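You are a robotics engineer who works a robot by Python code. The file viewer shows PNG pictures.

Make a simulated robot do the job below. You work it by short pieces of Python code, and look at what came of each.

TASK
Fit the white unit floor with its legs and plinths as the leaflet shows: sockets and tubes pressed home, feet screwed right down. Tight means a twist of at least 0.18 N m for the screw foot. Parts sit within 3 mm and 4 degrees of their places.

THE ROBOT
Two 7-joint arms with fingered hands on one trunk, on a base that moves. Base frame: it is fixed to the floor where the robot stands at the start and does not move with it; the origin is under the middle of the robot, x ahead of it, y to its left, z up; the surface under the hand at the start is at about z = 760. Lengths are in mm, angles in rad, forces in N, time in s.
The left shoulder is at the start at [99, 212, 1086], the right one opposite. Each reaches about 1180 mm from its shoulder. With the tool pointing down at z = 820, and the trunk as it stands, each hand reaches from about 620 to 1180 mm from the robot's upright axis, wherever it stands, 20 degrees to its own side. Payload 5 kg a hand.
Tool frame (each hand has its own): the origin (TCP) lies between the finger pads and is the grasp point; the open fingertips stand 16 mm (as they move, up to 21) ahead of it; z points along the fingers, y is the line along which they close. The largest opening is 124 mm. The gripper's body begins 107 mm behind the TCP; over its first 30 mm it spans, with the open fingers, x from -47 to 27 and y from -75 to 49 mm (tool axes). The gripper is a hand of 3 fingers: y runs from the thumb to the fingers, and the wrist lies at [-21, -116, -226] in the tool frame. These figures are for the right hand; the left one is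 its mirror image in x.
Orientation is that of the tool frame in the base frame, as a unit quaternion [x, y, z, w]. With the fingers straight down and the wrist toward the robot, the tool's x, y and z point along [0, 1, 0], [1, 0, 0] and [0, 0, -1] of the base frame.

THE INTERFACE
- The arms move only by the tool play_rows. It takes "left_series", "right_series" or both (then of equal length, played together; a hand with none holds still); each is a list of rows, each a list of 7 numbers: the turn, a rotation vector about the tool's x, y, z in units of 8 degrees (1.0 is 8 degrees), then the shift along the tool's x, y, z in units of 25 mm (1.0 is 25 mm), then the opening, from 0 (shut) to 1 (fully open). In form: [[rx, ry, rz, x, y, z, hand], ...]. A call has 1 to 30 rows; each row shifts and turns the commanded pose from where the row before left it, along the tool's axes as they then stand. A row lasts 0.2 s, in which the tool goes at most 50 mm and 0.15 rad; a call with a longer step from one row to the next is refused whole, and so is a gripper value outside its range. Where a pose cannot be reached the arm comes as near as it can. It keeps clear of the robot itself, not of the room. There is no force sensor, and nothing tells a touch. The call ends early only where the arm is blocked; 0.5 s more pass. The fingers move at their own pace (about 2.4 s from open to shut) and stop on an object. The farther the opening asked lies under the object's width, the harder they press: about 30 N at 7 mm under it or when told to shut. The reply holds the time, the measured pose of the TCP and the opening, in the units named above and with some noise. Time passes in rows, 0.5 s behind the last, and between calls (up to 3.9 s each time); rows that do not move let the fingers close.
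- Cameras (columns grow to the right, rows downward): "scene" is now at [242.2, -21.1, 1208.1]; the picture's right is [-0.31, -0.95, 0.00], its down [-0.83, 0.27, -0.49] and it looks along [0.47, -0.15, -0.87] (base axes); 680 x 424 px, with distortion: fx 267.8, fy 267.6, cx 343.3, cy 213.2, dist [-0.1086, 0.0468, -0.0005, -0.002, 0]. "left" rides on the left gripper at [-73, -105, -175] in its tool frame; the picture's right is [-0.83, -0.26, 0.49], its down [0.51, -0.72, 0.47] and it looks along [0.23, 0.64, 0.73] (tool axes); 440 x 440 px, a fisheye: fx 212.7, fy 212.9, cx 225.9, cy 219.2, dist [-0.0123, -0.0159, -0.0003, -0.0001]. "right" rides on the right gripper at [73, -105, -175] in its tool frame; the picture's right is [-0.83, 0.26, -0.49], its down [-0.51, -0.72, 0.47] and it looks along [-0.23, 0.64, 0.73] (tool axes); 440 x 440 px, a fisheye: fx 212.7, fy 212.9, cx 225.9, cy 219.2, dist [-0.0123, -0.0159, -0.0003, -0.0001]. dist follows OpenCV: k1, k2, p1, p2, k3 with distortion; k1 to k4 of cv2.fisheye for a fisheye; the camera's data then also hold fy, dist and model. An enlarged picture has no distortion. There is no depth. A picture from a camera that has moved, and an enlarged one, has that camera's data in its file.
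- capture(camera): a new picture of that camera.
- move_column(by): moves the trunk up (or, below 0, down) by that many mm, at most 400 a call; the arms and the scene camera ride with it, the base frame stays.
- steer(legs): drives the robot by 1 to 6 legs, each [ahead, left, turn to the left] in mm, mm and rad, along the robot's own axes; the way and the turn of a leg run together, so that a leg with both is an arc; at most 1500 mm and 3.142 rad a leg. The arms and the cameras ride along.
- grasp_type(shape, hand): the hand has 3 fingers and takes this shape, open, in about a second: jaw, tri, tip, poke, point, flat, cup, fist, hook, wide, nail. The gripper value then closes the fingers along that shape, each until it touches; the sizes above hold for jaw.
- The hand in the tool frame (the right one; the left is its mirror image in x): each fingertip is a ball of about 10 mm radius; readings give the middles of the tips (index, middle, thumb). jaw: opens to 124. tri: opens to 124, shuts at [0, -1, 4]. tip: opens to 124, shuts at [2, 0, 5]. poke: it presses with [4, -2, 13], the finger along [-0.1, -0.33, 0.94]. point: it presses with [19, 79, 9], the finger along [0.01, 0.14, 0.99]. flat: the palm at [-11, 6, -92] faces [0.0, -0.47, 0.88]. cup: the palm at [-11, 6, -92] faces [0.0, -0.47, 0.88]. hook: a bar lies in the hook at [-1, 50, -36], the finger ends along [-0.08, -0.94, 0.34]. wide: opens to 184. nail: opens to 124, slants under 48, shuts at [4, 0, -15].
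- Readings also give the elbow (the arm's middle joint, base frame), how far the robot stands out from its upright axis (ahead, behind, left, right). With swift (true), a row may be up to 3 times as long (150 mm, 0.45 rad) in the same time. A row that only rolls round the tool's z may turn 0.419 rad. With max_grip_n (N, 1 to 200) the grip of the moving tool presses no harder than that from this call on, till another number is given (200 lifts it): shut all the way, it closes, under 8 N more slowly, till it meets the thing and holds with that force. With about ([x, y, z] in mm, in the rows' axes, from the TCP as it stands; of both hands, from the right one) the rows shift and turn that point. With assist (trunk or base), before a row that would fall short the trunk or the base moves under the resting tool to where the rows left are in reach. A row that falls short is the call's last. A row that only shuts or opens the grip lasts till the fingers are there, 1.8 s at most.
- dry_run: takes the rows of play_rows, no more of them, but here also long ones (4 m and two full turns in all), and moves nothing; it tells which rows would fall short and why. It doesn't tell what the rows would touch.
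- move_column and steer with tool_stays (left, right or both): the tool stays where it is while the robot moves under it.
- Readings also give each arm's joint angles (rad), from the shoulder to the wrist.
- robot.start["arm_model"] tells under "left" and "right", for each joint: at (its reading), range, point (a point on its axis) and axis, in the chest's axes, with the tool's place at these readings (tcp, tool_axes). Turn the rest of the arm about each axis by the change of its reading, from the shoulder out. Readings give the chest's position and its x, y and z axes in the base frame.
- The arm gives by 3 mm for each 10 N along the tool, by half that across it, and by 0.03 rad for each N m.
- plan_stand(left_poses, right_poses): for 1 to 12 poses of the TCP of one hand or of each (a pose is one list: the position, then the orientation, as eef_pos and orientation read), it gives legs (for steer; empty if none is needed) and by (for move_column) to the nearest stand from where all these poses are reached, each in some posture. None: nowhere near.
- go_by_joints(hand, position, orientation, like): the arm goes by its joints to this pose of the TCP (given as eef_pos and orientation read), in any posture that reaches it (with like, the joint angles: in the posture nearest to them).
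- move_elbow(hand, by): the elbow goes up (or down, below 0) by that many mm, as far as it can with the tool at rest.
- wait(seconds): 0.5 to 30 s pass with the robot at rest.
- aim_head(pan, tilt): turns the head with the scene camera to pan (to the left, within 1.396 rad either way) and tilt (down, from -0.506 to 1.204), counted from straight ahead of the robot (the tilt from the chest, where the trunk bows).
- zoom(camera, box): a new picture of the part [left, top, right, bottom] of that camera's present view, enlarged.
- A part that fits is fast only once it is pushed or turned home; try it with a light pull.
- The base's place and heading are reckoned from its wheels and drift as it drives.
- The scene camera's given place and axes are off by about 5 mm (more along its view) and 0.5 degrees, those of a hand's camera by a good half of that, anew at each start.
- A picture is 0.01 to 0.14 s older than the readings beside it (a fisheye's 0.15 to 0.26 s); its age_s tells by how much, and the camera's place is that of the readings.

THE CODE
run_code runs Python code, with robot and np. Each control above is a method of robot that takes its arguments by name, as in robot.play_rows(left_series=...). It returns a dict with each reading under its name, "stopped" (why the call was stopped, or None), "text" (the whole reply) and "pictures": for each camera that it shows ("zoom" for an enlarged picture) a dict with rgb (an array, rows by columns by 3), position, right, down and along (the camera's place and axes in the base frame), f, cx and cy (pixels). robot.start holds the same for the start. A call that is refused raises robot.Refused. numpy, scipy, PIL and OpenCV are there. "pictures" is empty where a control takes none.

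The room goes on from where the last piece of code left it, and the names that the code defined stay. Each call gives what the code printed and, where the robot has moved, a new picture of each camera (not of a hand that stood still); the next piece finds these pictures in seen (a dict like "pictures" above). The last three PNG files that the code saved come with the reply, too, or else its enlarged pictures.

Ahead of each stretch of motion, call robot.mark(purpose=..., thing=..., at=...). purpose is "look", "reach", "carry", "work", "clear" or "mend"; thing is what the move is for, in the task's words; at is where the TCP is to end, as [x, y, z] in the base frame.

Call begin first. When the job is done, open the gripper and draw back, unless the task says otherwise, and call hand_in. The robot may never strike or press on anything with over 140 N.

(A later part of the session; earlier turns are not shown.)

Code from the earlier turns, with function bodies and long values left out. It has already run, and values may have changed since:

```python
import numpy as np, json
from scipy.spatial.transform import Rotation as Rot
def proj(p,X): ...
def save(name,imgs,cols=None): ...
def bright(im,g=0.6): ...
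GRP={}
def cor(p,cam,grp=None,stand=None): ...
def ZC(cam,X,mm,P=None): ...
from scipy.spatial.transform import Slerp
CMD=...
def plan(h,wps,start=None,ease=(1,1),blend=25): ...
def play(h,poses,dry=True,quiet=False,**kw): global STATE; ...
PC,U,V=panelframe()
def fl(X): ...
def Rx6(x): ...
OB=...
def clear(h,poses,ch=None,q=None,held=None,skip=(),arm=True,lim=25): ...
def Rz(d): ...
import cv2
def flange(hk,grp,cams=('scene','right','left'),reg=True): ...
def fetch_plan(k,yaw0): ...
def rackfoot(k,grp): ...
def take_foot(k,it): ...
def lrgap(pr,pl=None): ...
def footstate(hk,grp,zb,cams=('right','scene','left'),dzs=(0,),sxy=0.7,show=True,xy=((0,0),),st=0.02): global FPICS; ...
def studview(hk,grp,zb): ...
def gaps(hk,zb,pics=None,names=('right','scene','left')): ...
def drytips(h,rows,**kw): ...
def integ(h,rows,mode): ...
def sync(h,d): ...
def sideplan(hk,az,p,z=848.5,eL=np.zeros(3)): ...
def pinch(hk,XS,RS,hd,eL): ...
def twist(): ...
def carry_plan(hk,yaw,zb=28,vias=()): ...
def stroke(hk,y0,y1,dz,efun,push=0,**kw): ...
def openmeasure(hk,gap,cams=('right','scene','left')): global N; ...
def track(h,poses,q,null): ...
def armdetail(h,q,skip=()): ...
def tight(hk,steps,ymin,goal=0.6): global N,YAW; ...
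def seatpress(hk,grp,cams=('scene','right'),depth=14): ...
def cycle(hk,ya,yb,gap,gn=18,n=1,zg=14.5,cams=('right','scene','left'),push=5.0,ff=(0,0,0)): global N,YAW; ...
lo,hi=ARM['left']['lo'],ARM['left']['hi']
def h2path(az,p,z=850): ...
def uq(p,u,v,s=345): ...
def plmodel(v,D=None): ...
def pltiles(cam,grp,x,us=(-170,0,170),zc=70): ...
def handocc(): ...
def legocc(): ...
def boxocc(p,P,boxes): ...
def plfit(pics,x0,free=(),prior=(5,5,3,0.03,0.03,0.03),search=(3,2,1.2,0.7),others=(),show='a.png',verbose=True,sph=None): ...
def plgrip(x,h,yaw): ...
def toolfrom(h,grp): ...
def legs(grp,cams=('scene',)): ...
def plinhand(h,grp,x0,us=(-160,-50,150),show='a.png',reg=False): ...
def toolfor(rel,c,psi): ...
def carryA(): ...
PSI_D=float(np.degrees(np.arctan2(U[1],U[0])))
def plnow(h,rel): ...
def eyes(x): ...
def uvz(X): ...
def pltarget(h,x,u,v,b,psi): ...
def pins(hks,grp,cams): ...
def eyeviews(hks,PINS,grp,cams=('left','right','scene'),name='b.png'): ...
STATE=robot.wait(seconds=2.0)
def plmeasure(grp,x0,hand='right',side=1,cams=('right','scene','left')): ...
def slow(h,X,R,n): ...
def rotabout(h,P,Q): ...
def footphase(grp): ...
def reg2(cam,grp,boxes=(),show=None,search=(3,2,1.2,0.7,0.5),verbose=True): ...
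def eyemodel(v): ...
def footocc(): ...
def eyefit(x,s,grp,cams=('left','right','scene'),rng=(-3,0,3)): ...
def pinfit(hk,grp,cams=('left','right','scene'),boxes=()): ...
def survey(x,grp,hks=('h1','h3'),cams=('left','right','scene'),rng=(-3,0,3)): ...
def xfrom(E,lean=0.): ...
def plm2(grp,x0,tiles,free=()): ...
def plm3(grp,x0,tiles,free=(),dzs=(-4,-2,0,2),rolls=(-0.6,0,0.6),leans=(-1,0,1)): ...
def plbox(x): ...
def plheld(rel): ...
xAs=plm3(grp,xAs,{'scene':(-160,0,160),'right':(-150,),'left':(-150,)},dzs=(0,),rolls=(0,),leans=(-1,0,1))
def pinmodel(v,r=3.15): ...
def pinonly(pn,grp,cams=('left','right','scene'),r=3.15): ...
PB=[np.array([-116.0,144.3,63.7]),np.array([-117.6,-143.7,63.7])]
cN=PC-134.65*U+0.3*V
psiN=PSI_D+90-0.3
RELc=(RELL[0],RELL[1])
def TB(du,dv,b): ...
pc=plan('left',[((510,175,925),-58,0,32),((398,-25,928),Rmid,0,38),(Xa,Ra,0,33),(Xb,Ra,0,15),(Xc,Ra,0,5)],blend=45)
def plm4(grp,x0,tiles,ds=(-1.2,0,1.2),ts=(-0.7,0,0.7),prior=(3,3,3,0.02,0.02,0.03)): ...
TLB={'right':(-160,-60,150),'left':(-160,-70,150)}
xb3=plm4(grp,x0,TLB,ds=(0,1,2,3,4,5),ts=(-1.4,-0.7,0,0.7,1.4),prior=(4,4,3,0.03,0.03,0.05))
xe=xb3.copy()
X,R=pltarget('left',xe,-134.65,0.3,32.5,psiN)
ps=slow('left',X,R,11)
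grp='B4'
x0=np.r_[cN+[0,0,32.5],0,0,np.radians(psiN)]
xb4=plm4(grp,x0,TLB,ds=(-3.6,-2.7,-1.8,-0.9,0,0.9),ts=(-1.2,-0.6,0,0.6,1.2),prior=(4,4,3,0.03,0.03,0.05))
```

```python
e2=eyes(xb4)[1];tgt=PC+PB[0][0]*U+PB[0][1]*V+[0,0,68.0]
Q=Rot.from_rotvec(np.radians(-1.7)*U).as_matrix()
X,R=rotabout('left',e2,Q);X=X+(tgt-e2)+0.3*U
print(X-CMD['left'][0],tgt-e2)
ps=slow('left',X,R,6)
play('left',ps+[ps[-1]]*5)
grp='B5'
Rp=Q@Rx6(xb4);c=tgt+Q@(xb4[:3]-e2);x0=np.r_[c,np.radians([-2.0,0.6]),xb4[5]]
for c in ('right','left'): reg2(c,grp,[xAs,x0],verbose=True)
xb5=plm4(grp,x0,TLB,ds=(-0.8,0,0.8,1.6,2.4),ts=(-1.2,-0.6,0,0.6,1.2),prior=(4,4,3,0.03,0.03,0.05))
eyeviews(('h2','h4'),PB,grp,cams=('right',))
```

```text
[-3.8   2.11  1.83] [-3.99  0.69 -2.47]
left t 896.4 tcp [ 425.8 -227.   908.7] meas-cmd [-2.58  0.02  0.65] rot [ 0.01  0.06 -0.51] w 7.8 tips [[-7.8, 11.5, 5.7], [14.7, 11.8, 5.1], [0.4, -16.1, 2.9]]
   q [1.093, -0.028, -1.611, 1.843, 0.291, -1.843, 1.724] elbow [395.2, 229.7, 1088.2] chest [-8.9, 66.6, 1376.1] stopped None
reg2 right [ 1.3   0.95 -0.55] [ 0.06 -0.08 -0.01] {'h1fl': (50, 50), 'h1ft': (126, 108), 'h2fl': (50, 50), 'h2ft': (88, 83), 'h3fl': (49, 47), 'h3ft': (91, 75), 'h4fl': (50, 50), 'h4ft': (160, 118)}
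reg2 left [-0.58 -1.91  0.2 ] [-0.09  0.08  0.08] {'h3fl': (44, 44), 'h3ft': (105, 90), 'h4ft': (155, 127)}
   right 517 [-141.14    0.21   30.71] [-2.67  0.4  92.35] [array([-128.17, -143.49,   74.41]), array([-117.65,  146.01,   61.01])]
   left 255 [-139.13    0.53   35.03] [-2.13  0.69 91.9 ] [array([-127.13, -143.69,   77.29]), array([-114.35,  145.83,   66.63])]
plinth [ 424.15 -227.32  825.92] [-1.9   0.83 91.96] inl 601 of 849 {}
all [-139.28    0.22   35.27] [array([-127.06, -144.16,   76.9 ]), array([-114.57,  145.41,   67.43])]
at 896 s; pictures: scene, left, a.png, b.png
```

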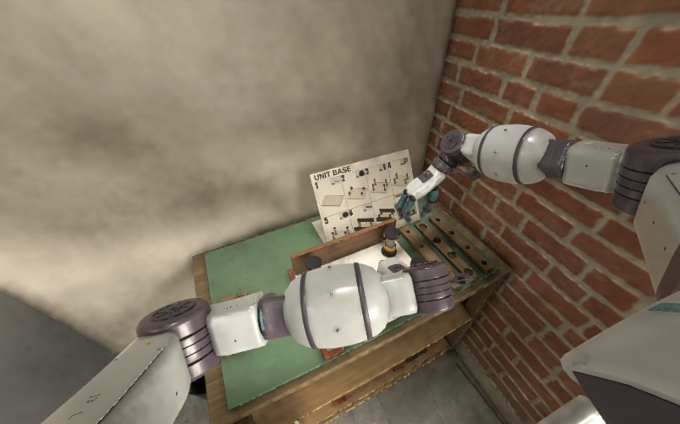

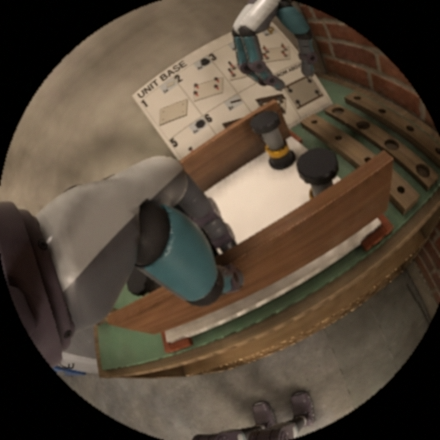

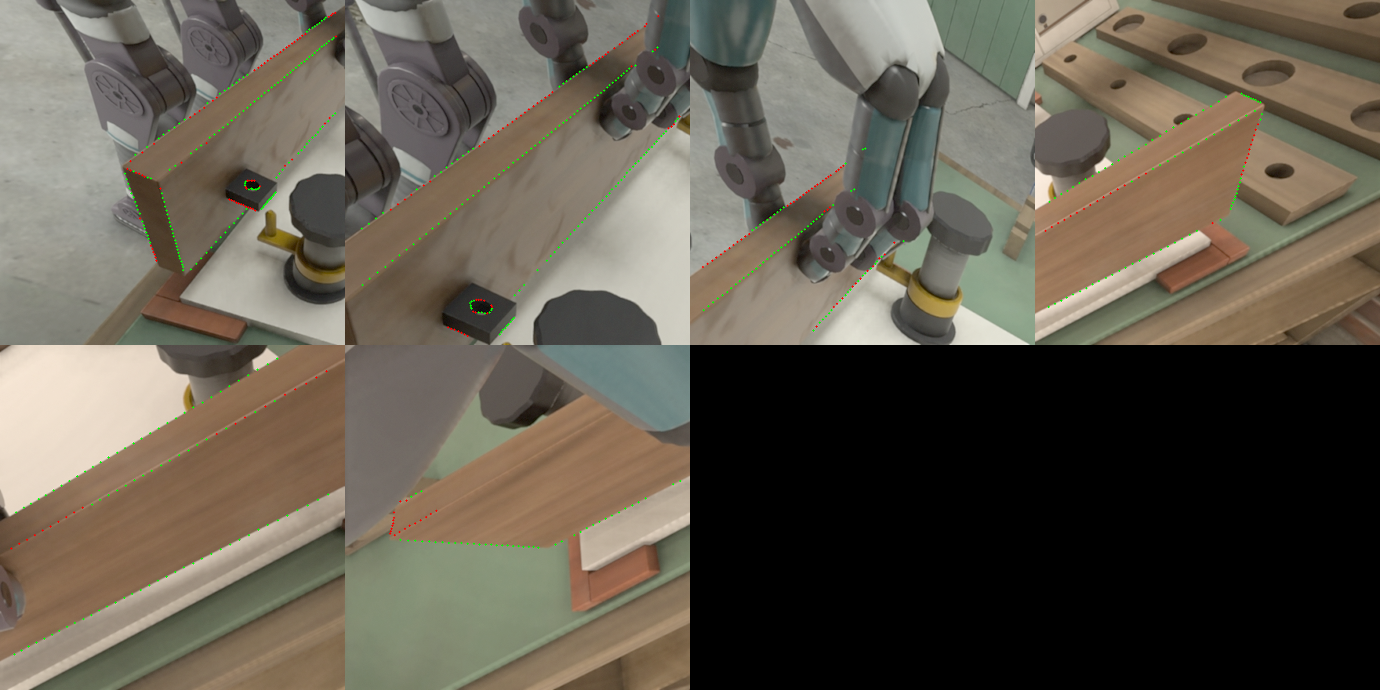

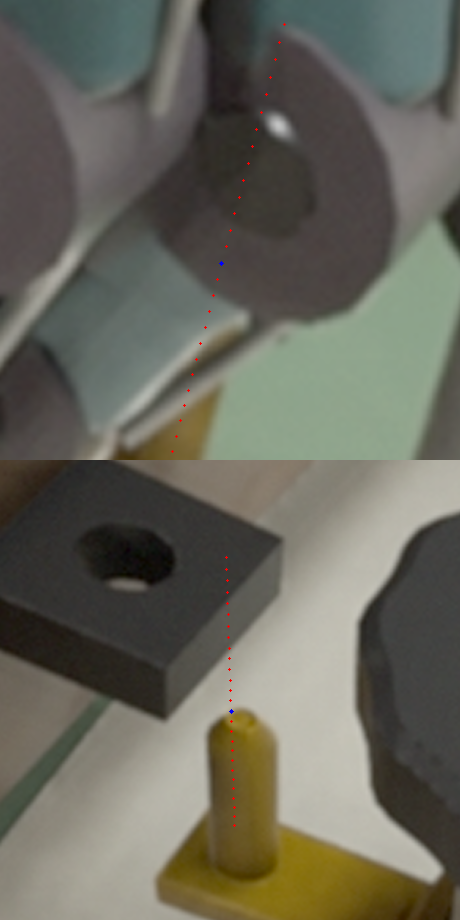

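```python
e2=eyes(xb5)[1]
Q=Rot.from_rotvec(np.radians(-0.4)*U).as_matrix()
X,R=rotabout('left',e2,Q);X1=X-1.3*U-1.0*V+[0,0,-1.5];X2=X1+[0,0,-9.3]
ps=slow('left',X1,R,3);ps+=[(X1+(X2-X1)*t,R,0.0) for t in (0.15,0.4,0.65,0.88,1)]
play('left',ps+[ps[-1]]*3)
grp='B6'
x0=np.r_[xb5[:3]+X2-(X-[0,0,1.0]),np.radians([-2.3,0.7]),xb5[5]]
for c in ('right','left'): reg2(c,grp,[xAs,x0],verbose=False)
xb6=plm4(grp,x0,TLB,ds=(-0.6,0,0.6),ts=(-1.2,-0.6,0,0.6,1.2,1.8,2.4),prior=(4,4,3,0.03,0.03,0.05))
eyeviews(('h2','h4'),PB,grp,cams=('right',))
```

```text
left t 898.7 tcp [ 424.9 -226.7  900.1] meas-cmd [-2.23  1.07  1.84] rot [ 0.09  0.25 -0.35] w 7.8 tips [[-7.8, 11.5, 5.7], [14.7, 11.8, 5.1], [0.4, -16.1, 2.9]]
   q [1.079, -0.023, -1.618, 1.838, 0.279, -1.824, 1.728] elbow [390.6, 232.0, 1085.1] chest [-8.9, 66.7, 1376.1] stopped None
   right 503 [-142.45   -0.35   20.91] [-3.05  0.65 92.32] [array([-129.36, -143.77,   65.46]), array([-118.73,  145.63,   50.17])]
   left 245 [-139.89   -0.26   24.61] [-2.49  0.84 91.95] [array([-127.64, -144.2 ,   67.72]), array([-115.14,  145.26,   55.25])]
plinth [ 423.   -228.51  816.36] [-2.24  1.02 91.92] inl 557 of 800 {}
all [-140.51   -0.88   25.71] [array([-128.22, -145.03,   68.11]), array([-115.6 ,  144.48,   56.96])]
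at 899 s; pictures: scene, left, a.png, b.png
```

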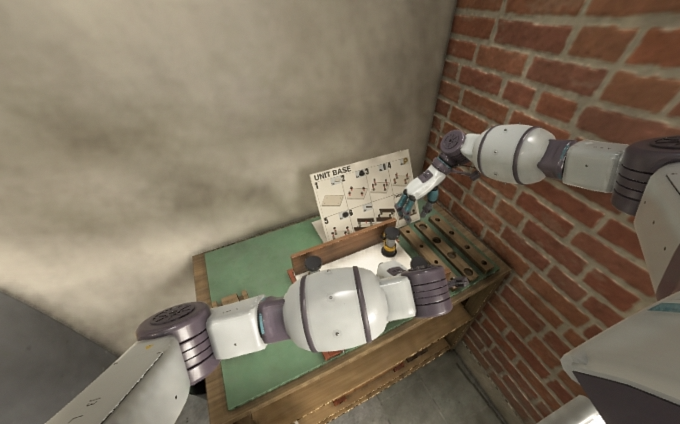

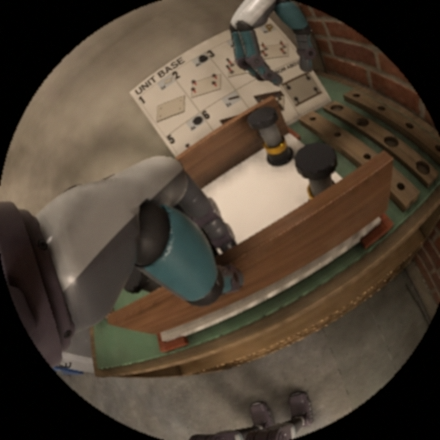

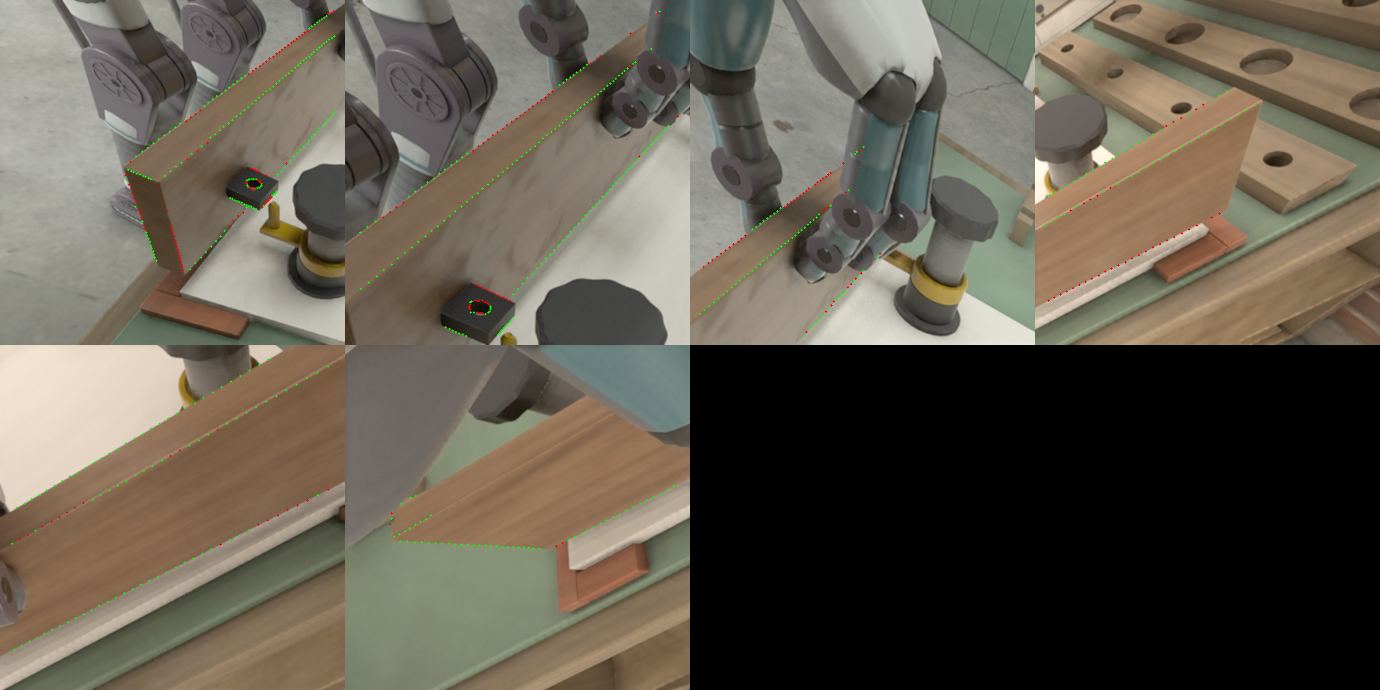

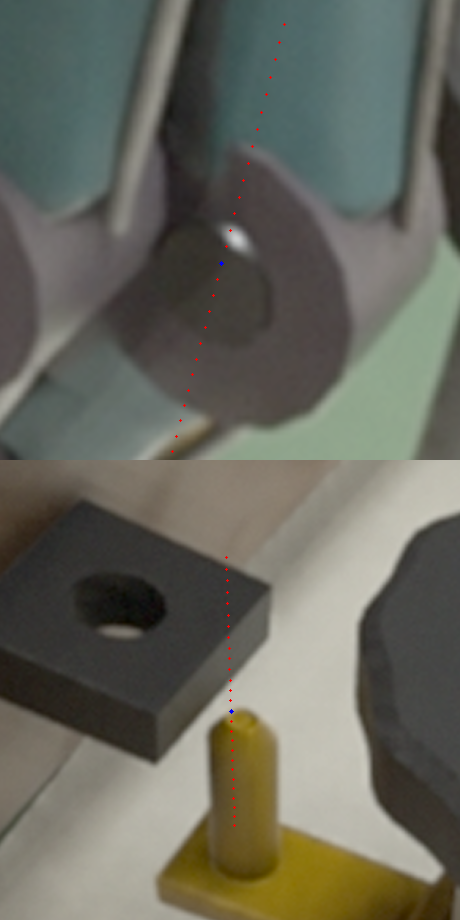

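```python
PB[1]=np.array([-116.2,-144.0,63.7])
P2=PC+PB[0][0]*U+PB[0][1]*V+[0,0,60]
X,_=rotabout('left',P2,Rz(2.35));R=Rz(1.5)@CMD['left'][1];X=X+0.4*V
print(X-CMD['left'][0])
ps=slow('left',X,R,7)
play('left',ps+[ps[-1]]*4)
grp='B7'
x0=np.r_[P2+Rz(2.35)@(xb6[:3]-P2),xb6[3:5],xb6[5]+np.radians(2.35)]
for c in ('right','left'): reg2(c,grp,[xAs,x0],verbose=False)
xb7=plm4(grp,x0,TLB,ds=(-0.8,0,0.8),ts=(-1.2,-0.6,0,0.6,1.2),prior=(4,4,3,0.03,0.03,0.05))
eyeviews(('h2','h4'),PB,grp,cams=('right',))
```

```text
[5.96 0.15 0.  ]
left t 901.0 tcp [ 432.2 -227.7  898.7] meas-cmd [-0.89 -0.08  0.44] rot [-0.09  0.11 -0.07] w 7.6 tips [[-7.8, 11.5, 5.7], [14.7, 11.8, 5.1], [0.5, -17.4, 3.5]]
   q [1.08, -0.028, -1.614, 1.819, 0.281, -1.833, 1.749] elbow [391.7, 230.0, 1084.4] chest [-9.2, 66.7, 1376.3] stopped None
   right 484 [-135.3    -0.59   19.97] [-2.88 -0.05 94.39] [array([-117.44, -143.56,   64.35]), array([-117.22,  146.08,   49.78])]
   left 258 [-132.6   -0.7   24. ] [-2.37  0.12 94.  ] [array([-115.66, -144.19,   67.04]), array([-113.44,  145.56,   55.11])]
plinth [ 430.77 -228.8   815.22] [-2.31 -0.02 94.03] inl 561 of 782 {}
all [-132.79   -1.77   24.57] [array([-115.87, -145.28,   67.54]), array([-113.8 ,  144.48,   55.85])]
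at 901 s; pictures: scene, left, a.png, b.png
```

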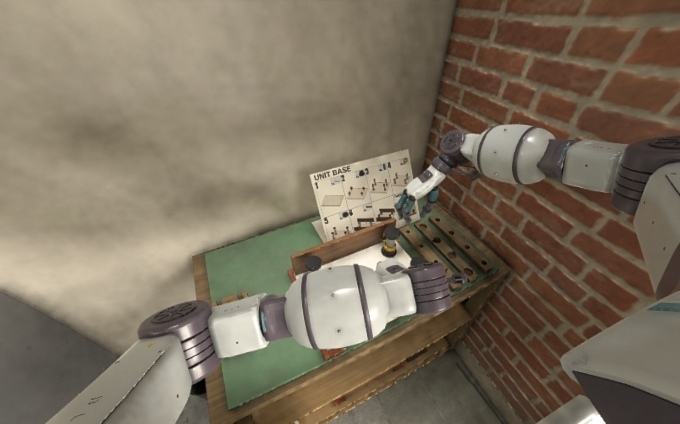

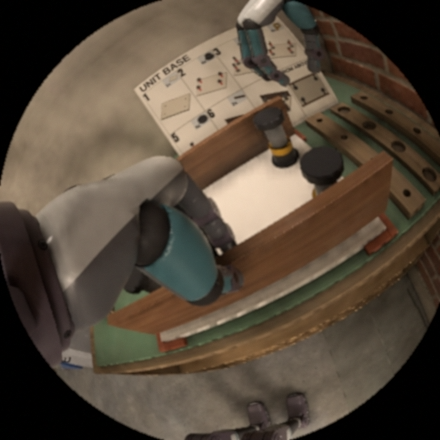

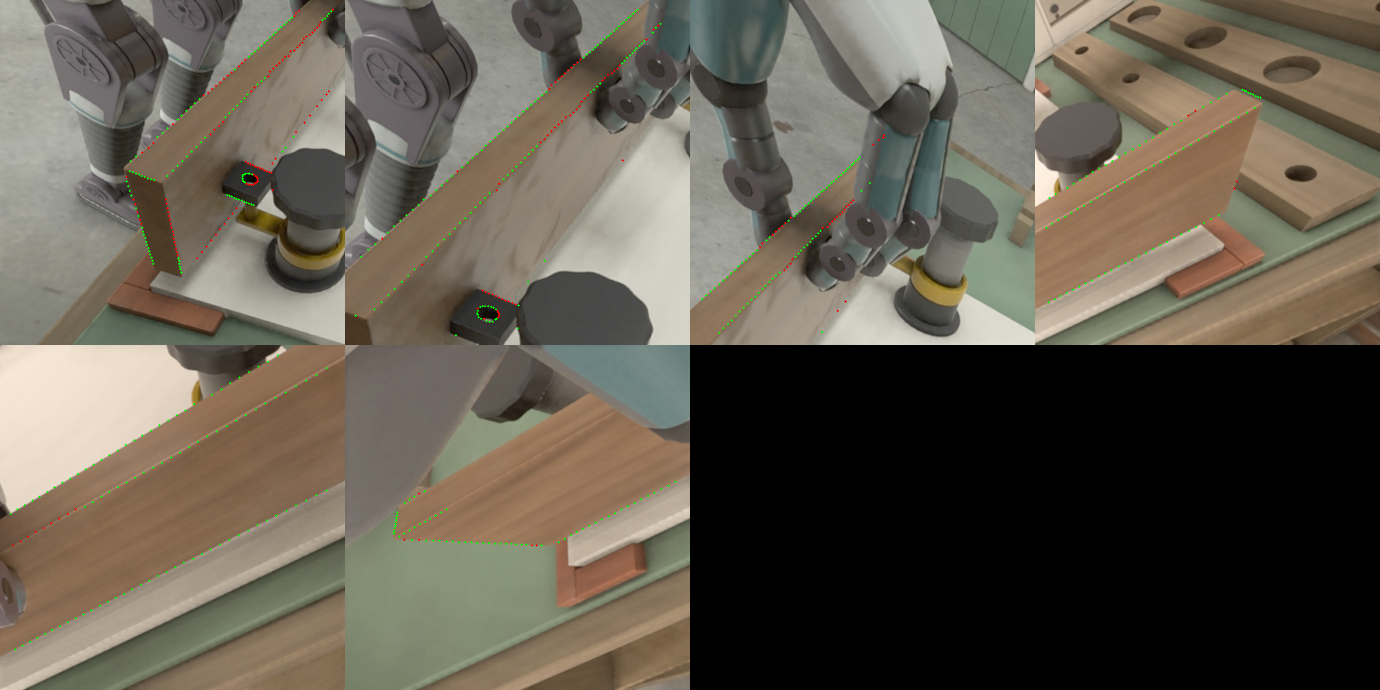

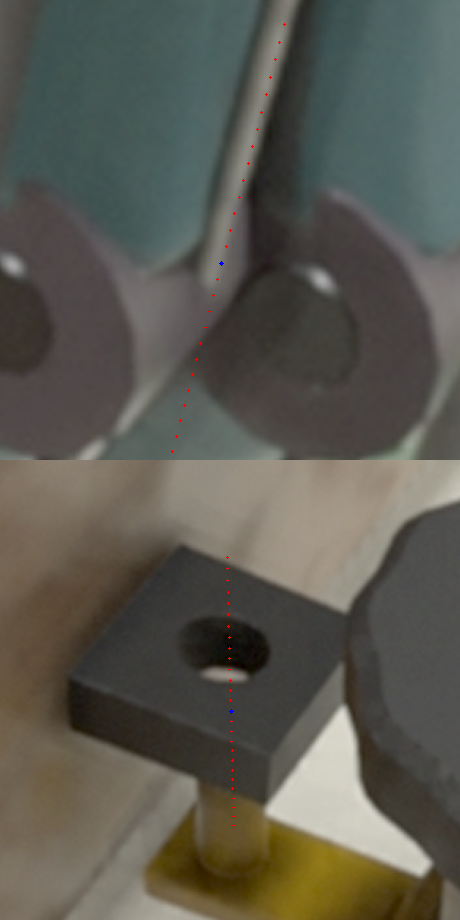

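```python
e2=eyes(xb7)[1]
Q=Rot.from_rotvec(np.radians(2.3)*U).as_matrix()
X,R=rotabout('left',e2,Q);X=X+[0,0,-3]+0.8*V-0.3*U
print(X-CMD['left'][0])
ps=slow('left',X,R,6)
play('left',ps+[ps[-1]]*2)
grp='B8'
x0=np.r_[PC-133.3*U-0.2*V+[0,0,16],0,0,xb7[5]]
for c in ('right','left'): reg2(c,grp,[xAs,x0],verbose=False)
xb8=plm4(grp,x0,TLB,ds=(-0.5,0,0.5),ts=(-1.8,-1.2,-0.6,0,0.6,1.2),prior=(4,4,3,0.03,0.03,0.05))
eyeviews(('h2','h4'),PB,grp,cams=('right',))
```

```text
[-0.21 -1.18 -8.87]
left t 902.7 tcp [ 431.6 -228.3  890.8] meas-cmd [-1.28  0.5   1.41] rot [ 0.04  0.16 -0.21] w 7.6 tips [[-7.8, 11.5, 5.7], [14.7, 11.8, 5.1], [0.5, -17.4, 3.5]]
   q [1.08, -0.047, -1.625, 1.787, 0.286, -1.848, 1.73] elbow [390.7, 221.6, 1085.2] chest [-9.2, 66.6, 1376.3] stopped None
   right 451 [-135.45    2.37   12.53] [-0.18  0.11 94.05] [array([-118.52, -142.64,   50.11]), array([-116.53,  147.35,   49.27])]
   left 266 [-133.1     1.68   16.25] [-0.21  0.2  93.9 ] [array([-116.49, -143.36,   53.88]), array([-113.73,  146.63,   52.88])]
plinth [ 430.06 -226.81  807.43] [-0.11  0.15 93.95] inl 527 of 740 {}
all [-133.34    0.27   16.78] [array([-116.64, -144.81,   54.18]), array([-114.14,  145.18,   53.67])]
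at 903 s; pictures: scene, left, a.png, b.png
```

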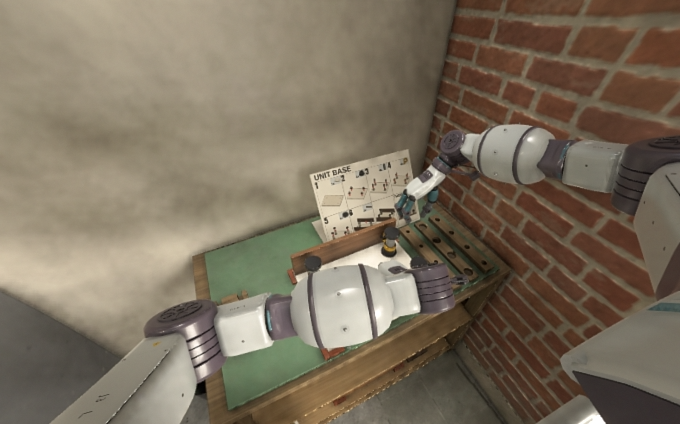

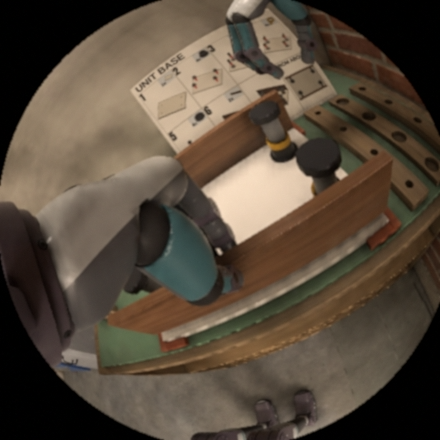

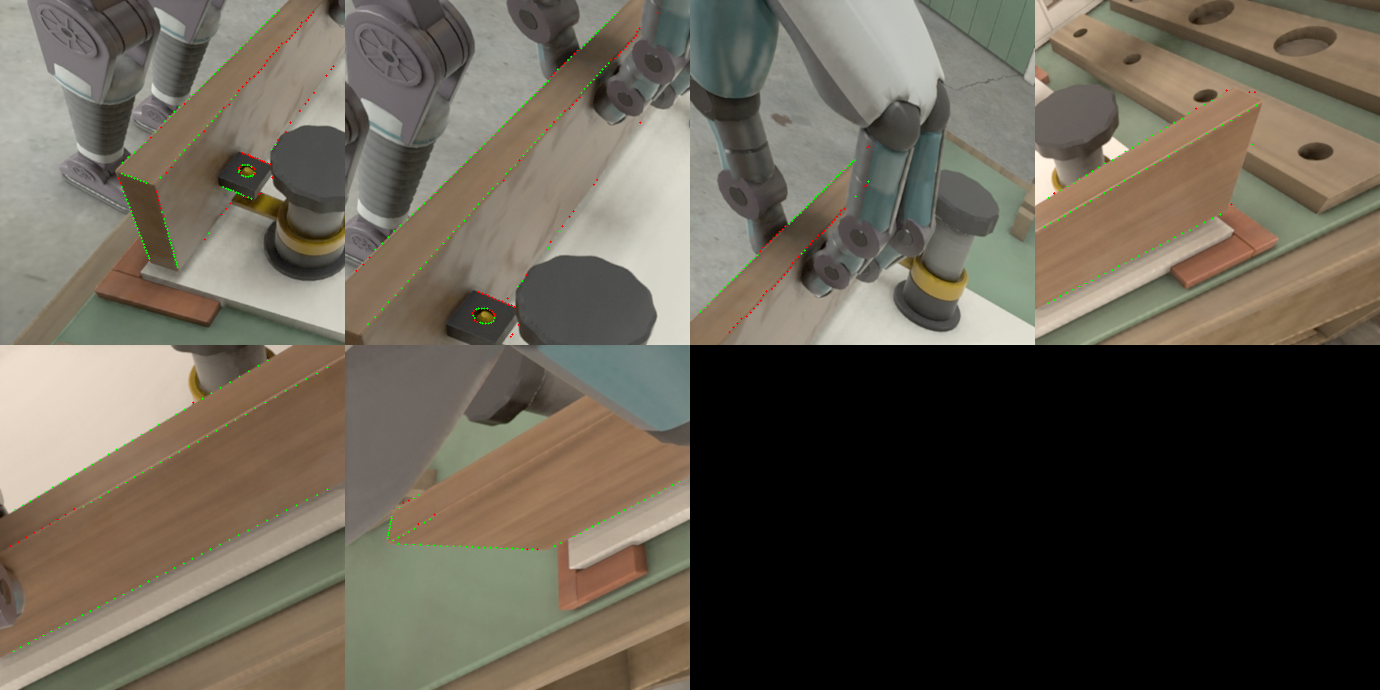

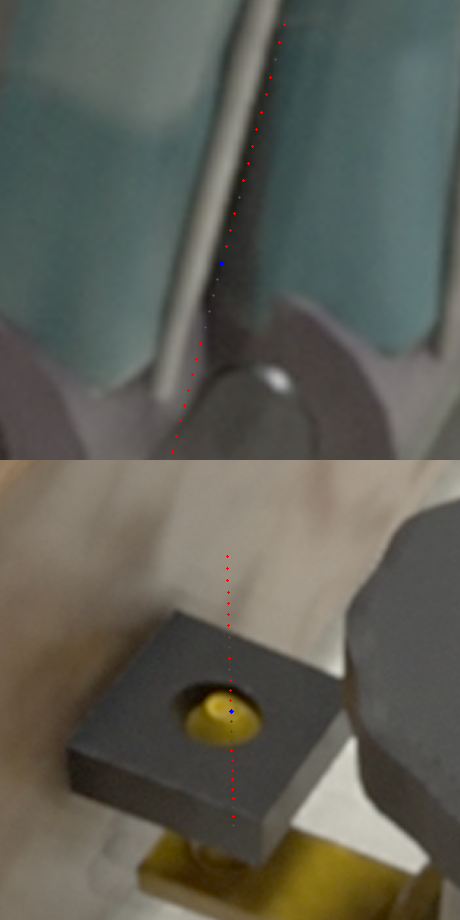

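```python
X,R,_=CMD['left'];X=X+[0,0,-18.3]-0.7*U
ps=slow('left',X,R,7)
play('left',ps+[ps[-1]]*2)
grp='B9'
x0=np.r_[PC-134*U+0.3*V+[0,0,-0.3],0,0,xb8[5]]
for c in ('right','left'): reg2(c,grp,[xAs,x0],verbose=False)
xb9=plm4(grp,x0,TLB,ds=(-0.5,0,0.5),ts=(-0.6,0,0.6),prior=(4,4,3,0.03,0.03,0.05))
eyeviews(('h2','h4'),PB,grp,cams=('right',))
```

```text
left t 904.6 tcp [ 431.2 -227.3  874.2] meas-cmd [-0.98  1.55  3.11] rot [ 0.13  0.09 -0.37] w 7.7 tips [[-7.8, 11.5, 5.7], [14.7, 11.8, 5.1], [0.5, -17.4, 3.5]]
   q [1.072, -0.045, -1.646, 1.768, 0.276, -1.824, 1.742] elbow [391.4, 224.7, 1080.4] chest [-9.5, 67.0, 1376.2] stopped None
   right 405 [-135.62    2.29   -3.36] [-0.15 -0.36 93.89] [array([-119.4 , -142.77,   34.38]), array([-116.59,  147.22,   33.52])]
   left 246 [-133.8    2.2    0.1] [ 0.04 -0.03 93.72] [array([-117.8 , -143.04,   37.21]), array([-114.14,  146.93,   37.41])]
plinth [ 429.07 -225.95  791.5 ] [ 0.14  0.11 93.73] inl 449 of 756 {}
all [-134.26    1.2     0.85] [array([-118.15, -144.1 ,   37.65]), array([-114.55,  145.88,   38.39])]
at 905 s; pictures: scene, left, a.png, b.png
```

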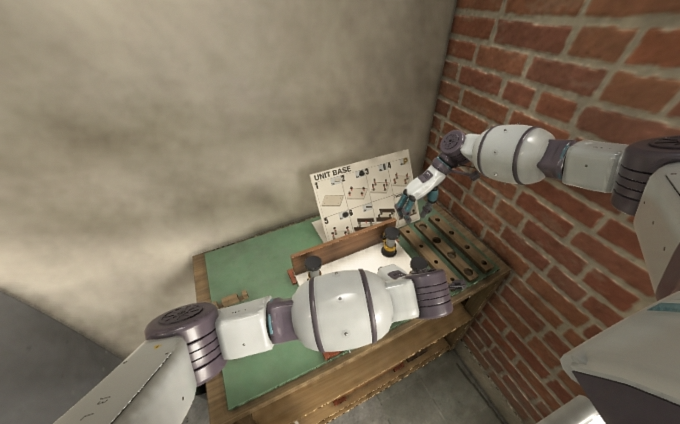

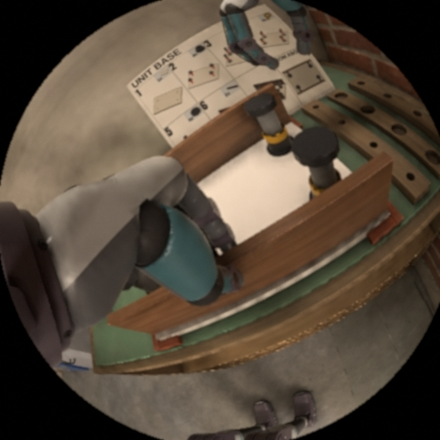

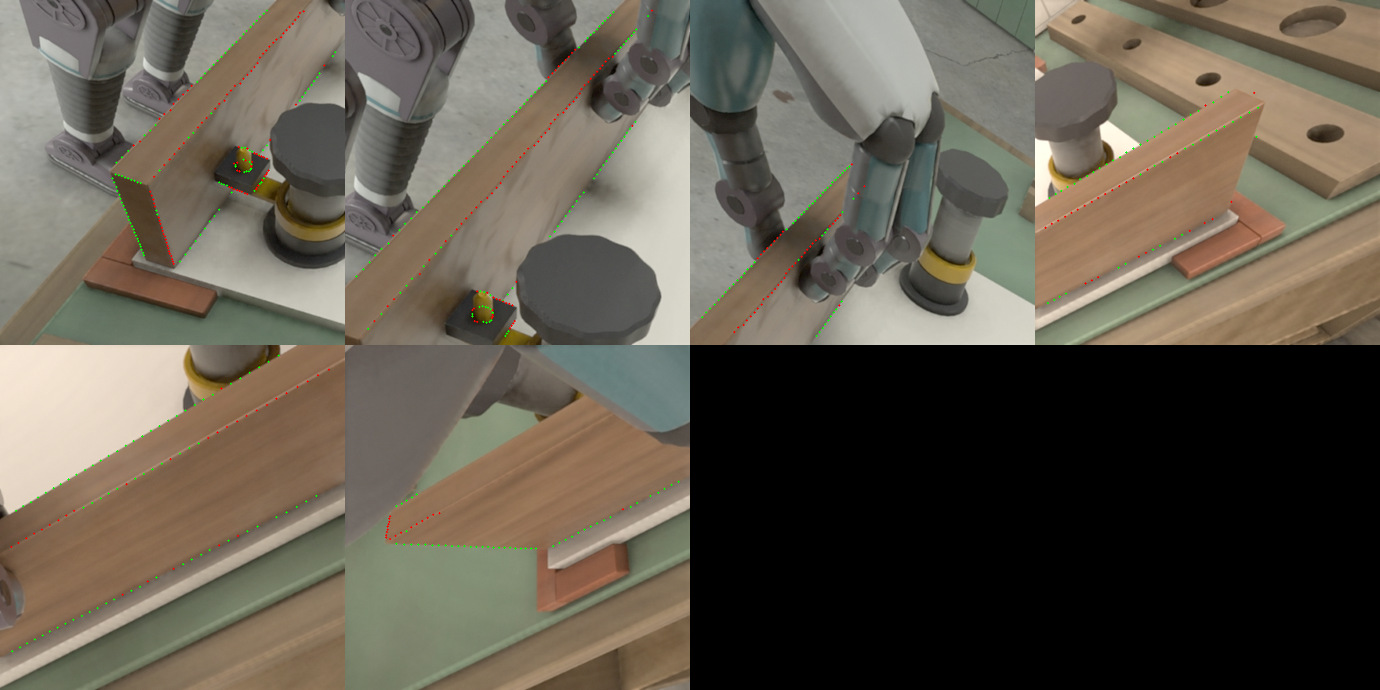

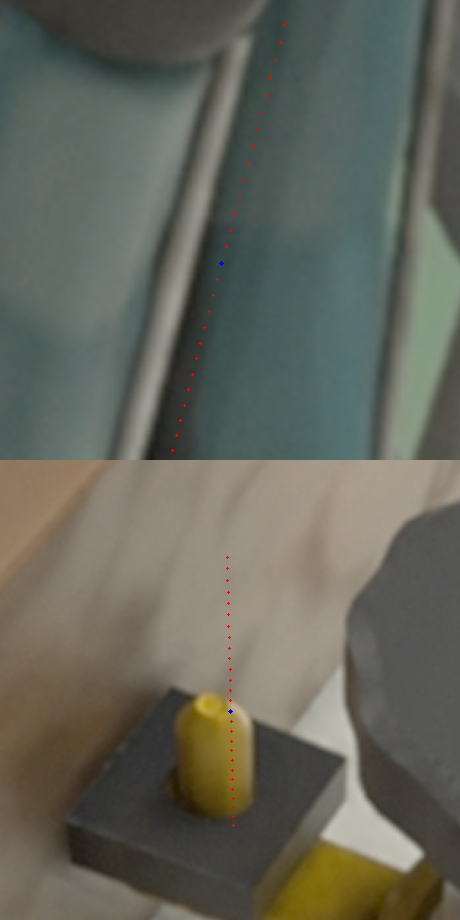

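```python
def overlay(cam,grp,X,mm,lines,size=460):
    p=cor(ZC(cam,X,mm),cam,grp);im=np.ascontiguousarray(bright(p['rgb']));u,v=proj(p,X);sc=np.linalg.norm(proj(p,X+p['right'])-np.array([u,v]));k=size/(mm*sc)
    M=np.array([[k,0,size/2-k*u],[0,k,size/2-k*v]]);im=cv2.warpAffine(im,M,(size,size),flags=cv2.INTER_CUBIC)
    for a,b,col in lines:
        n=int(np.linalg.norm(b-a)/2)+1
        for t in np.linspace(0,1,n):
            q=proj(p,a+t*(b-a));cv2.circle(im,(int(round(size/2+k*(q[0]-u))),int(round(size/2+k*(q[1]-v)))),1,col,-1)
    return im
W=lambda u,v,z:PC+u*U+v*V+[0,0,z]
def endlines(su,sv):
    return [(W(su*150,sv*200,0),W(su*100,sv*200,0),(255,0,0)),(W(su*150,sv*200,0),W(su*150,sv*160,0),(255,0,0))]+[(W(su*uu,sv*199.6,0),W(su*uu,sv*199.6,40),(0,0,255)) for uu in (127,141.3)]+[(W(su*uu,sv*199.6,0),W(su*uu,sv*160,0),(0,0,255)) for uu in (127,141.3)]
save('b.png',[overlay('left',grp,W(-138,195,5),70,endlines(-1,1)),overlay('left',grp,W(-138,-195,5),70,endlines(-1,-1)),overlay('right',grp,W(-135,-195,5),70,endlines(-1,-1))],3)
```

```text
at 905 s; pictures: b.png
```

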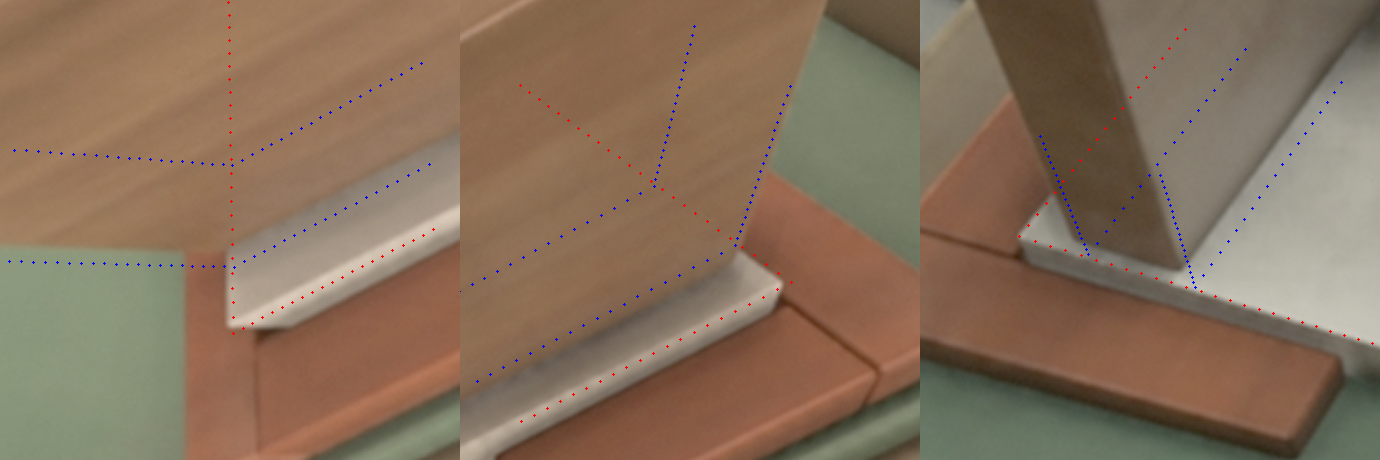

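```python
X,R,_=CMD['left'];Rn=Rz(0.65)@R;Xu=X+[0,0,3.6];Xv=Xu-1.7*V
ps=[(X+[0,0,2.2],R,0.0),(Xu,R,0.0)]
sl=Slerp([0,1],Rot.from_matrix([R,Rn]))
ps+=[(Xu+(Xv-Xu)*t,sl([t]).as_matrix()[0],0.0) for t in (0.25,0.6,0.9)]+[(Xv-[0,0,1.8],Rn,0.0),(Xv-[0,0,3.0],Rn,0.0)]
play('left',ps+[ps[-1]]*2)
grp='B10'
x0=np.r_[PC-134.2*U+0.*V+[0,0,0],0,0,np.radians(PSI_D+90)]
for c in ('right','left'): reg2(c,grp,[xAs,x0],verbose=False)
xb10=plm4(grp,x0,TLB,ds=(-0.6,0,0.6),ts=(0,),prior=(4,4,3,0.03,0.03,0.05))
save('b.png',[overlay('left',grp,W(-138,195,5),70,endlines(-1,1)),overlay('left',grp,W(-138,-195,5),70,endlines(-1,-1)),overlay('right',grp,W(-135,-195,5),70,endlines(-1,-1))],3)
```

```text
left t 906.5 tcp [ 431.  -229.2  873.5] meas-cmd [-1.32  1.34  1.81] rot [ 0.04  0.16 -0.45] w 7.6 tips [[-7.8, 11.5, 5.7], [14.7, 11.8, 5.1], [0.5, -17.4, 3.5]]
   q [1.068, -0.051, -1.642, 1.763, 0.274, -1.831, 1.744] elbow [386.0, 221.4, 1078.6] chest [-9.3, 66.9, 1376.2] stopped None
   right 389 [-135.9     1.18   -3.13] [-0.01 -0.19 94.2 ] [array([-118.78, -143.88,   34.19]), array([-117.55,  146.11,   34.08])]
   left 237 [-133.97    0.79    0.27] [ 0.23  0.02 94.08] [array([-117.03, -144.47,   36.89]), array([-115.19,  145.52,   38.04])]
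plinth [ 428.93 -227.16  791.59] [ 0.21  0.17 94.04] inl 446 of 751 {}
all [-134.49    0.      0.94] [array([-117.55, -145.26,   37.53]), array([-115.54,  144.73,   38.65])]
at 907 s; pictures: scene, a.png, b.png
```

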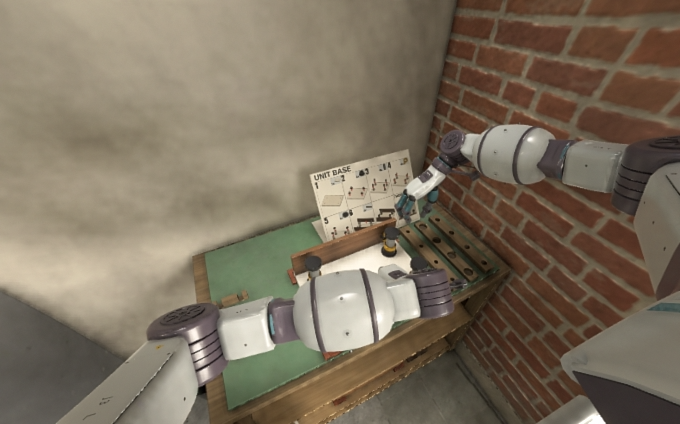

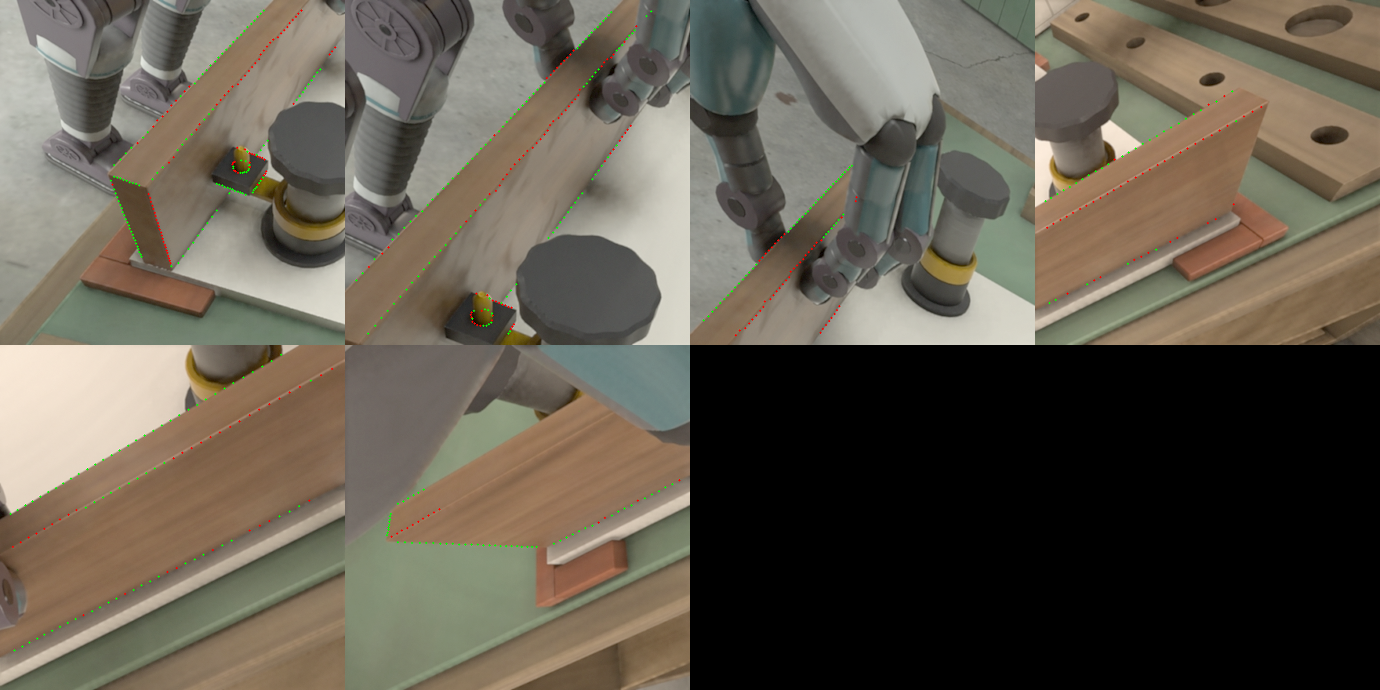

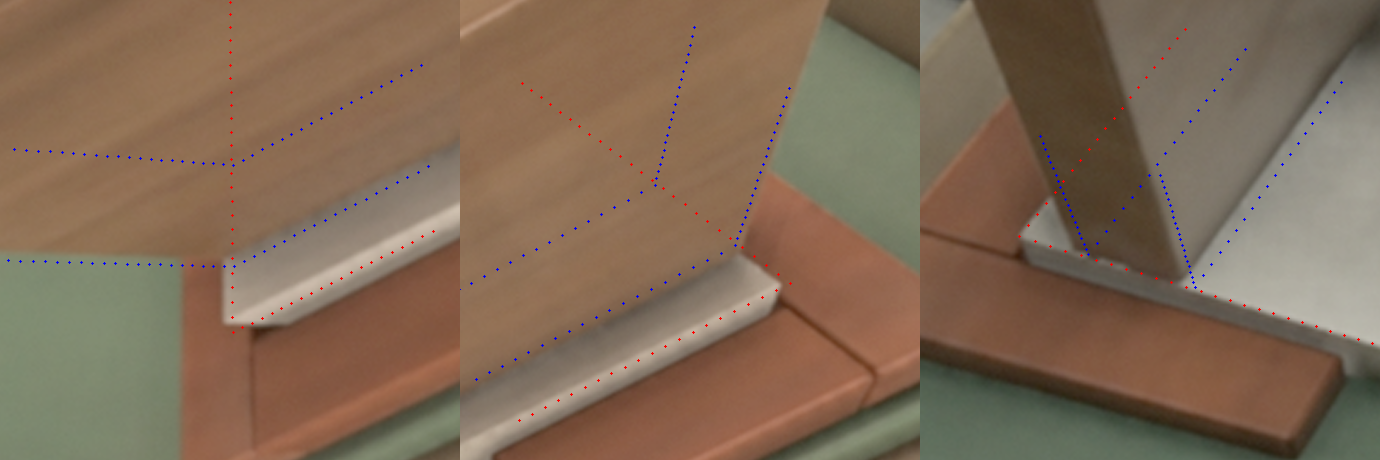

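```python
xBs=xb10.copy();xBs[2]=PC[2];OB['plB']=plbox(xBs)
X,R,_=CMD['left'];XL=np.array([535,150,985.])
pl=plan('left',[(X+[0,0,52],None,0.3,22),((440,-60,955),-14,0.3,42),(XL,-72,0.3,42)],start=[X,R,0.3],blend=22)
print(len(pl));clear('left',pl[2:],lim=40)
qs=track('left',pl,np.array(STATE['left_joint angles']),0);print([round(float(np.minimum(q-lo,hi-q).min()),2) for q in qs])
robot.mark(purpose='clear',thing='near plinth',at=fl(XL))
play('left',[(X,R,0.3)]+pl+[pl[-1]]*2)
grp='F1'
for c in ('scene','right','left'): reg2(c,grp,[xAs,xBs],verbose=True)
eyeviews(('h1','h3','h2','h4'),[(116,144),(116,-146),(-116,145),(-117,-145)],grp)
```

```text
16
clear {'h2': (36.5, 3, 'hand', 8), 'plB': (25.3, 0, 'hand', 16)} margin 0.11 ikerr 0.0 q end [ 1.56  0.94 -1.75  2.06  1.43 -0.7  -0.15] elbow [ 315.09  644.92 1317.34]
[0.16, 0.13, 0.11, 0.14, 0.19, 0.25, 0.31, 0.27, 0.25, 0.25, 0.26, 0.28, 0.32, 0.36, 0.42, 0.45]
left t 911.7 tcp [534.5 151.1 987. ] meas-cmd [-0.5  1.1  2. ] rot [-0.3  -0.28 -0.17] w 37.8 tips [[-8.6, 28.8, 5.4], [16.5, 28.1, 5.0], [-0.1, -29.3, 3.9]]
   q [1.539, 0.949, -1.721, 2.066, 1.431, -0.714, -0.168] elbow [309.7, 645.9, 1313.9] chest [-9.6, 66.7, 1376.4] stopped None
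reg2 scene [-0.57 -1.06  0.8 ] [-0.08 -0.03 -0.1 ] {'h1fl': (50, 48), 'h1ft': (167, 158), 'h2fl': (7, 7), 'h2ft': (174, 173), 'h3fl': (50, 47), 'h3ft': (167, 136), 'h4fl': (18, 18), 'h4ft': (175, 157)}
reg2 right [ 1.48  0.86 -0.14] [ 0.07 -0.09 -0.02] {'h1fl': (50, 49), 'h1ft': (128, 116), 'h2fl': (50, 50), 'h2ft': (118, 101), 'h3fl': (46, 41), 'h3ft': (97, 75), 'h4fl': (45, 45), 'h4ft': (167, 130)}
reg2 left [-0.6   0.36  0.95] [ 0.01  0.19 -0.18] {'h1fl': (40, 35), 'h1ft': (93, 85), 'h2fl': (48, 47), 'h2ft': (178, 155), 'h3fl': (50, 49), 'h3ft': (125, 96), 'h4fl': (50, 45), 'h4ft': (104, 61)}
at 912 s; pictures: scene, left, b.png
```

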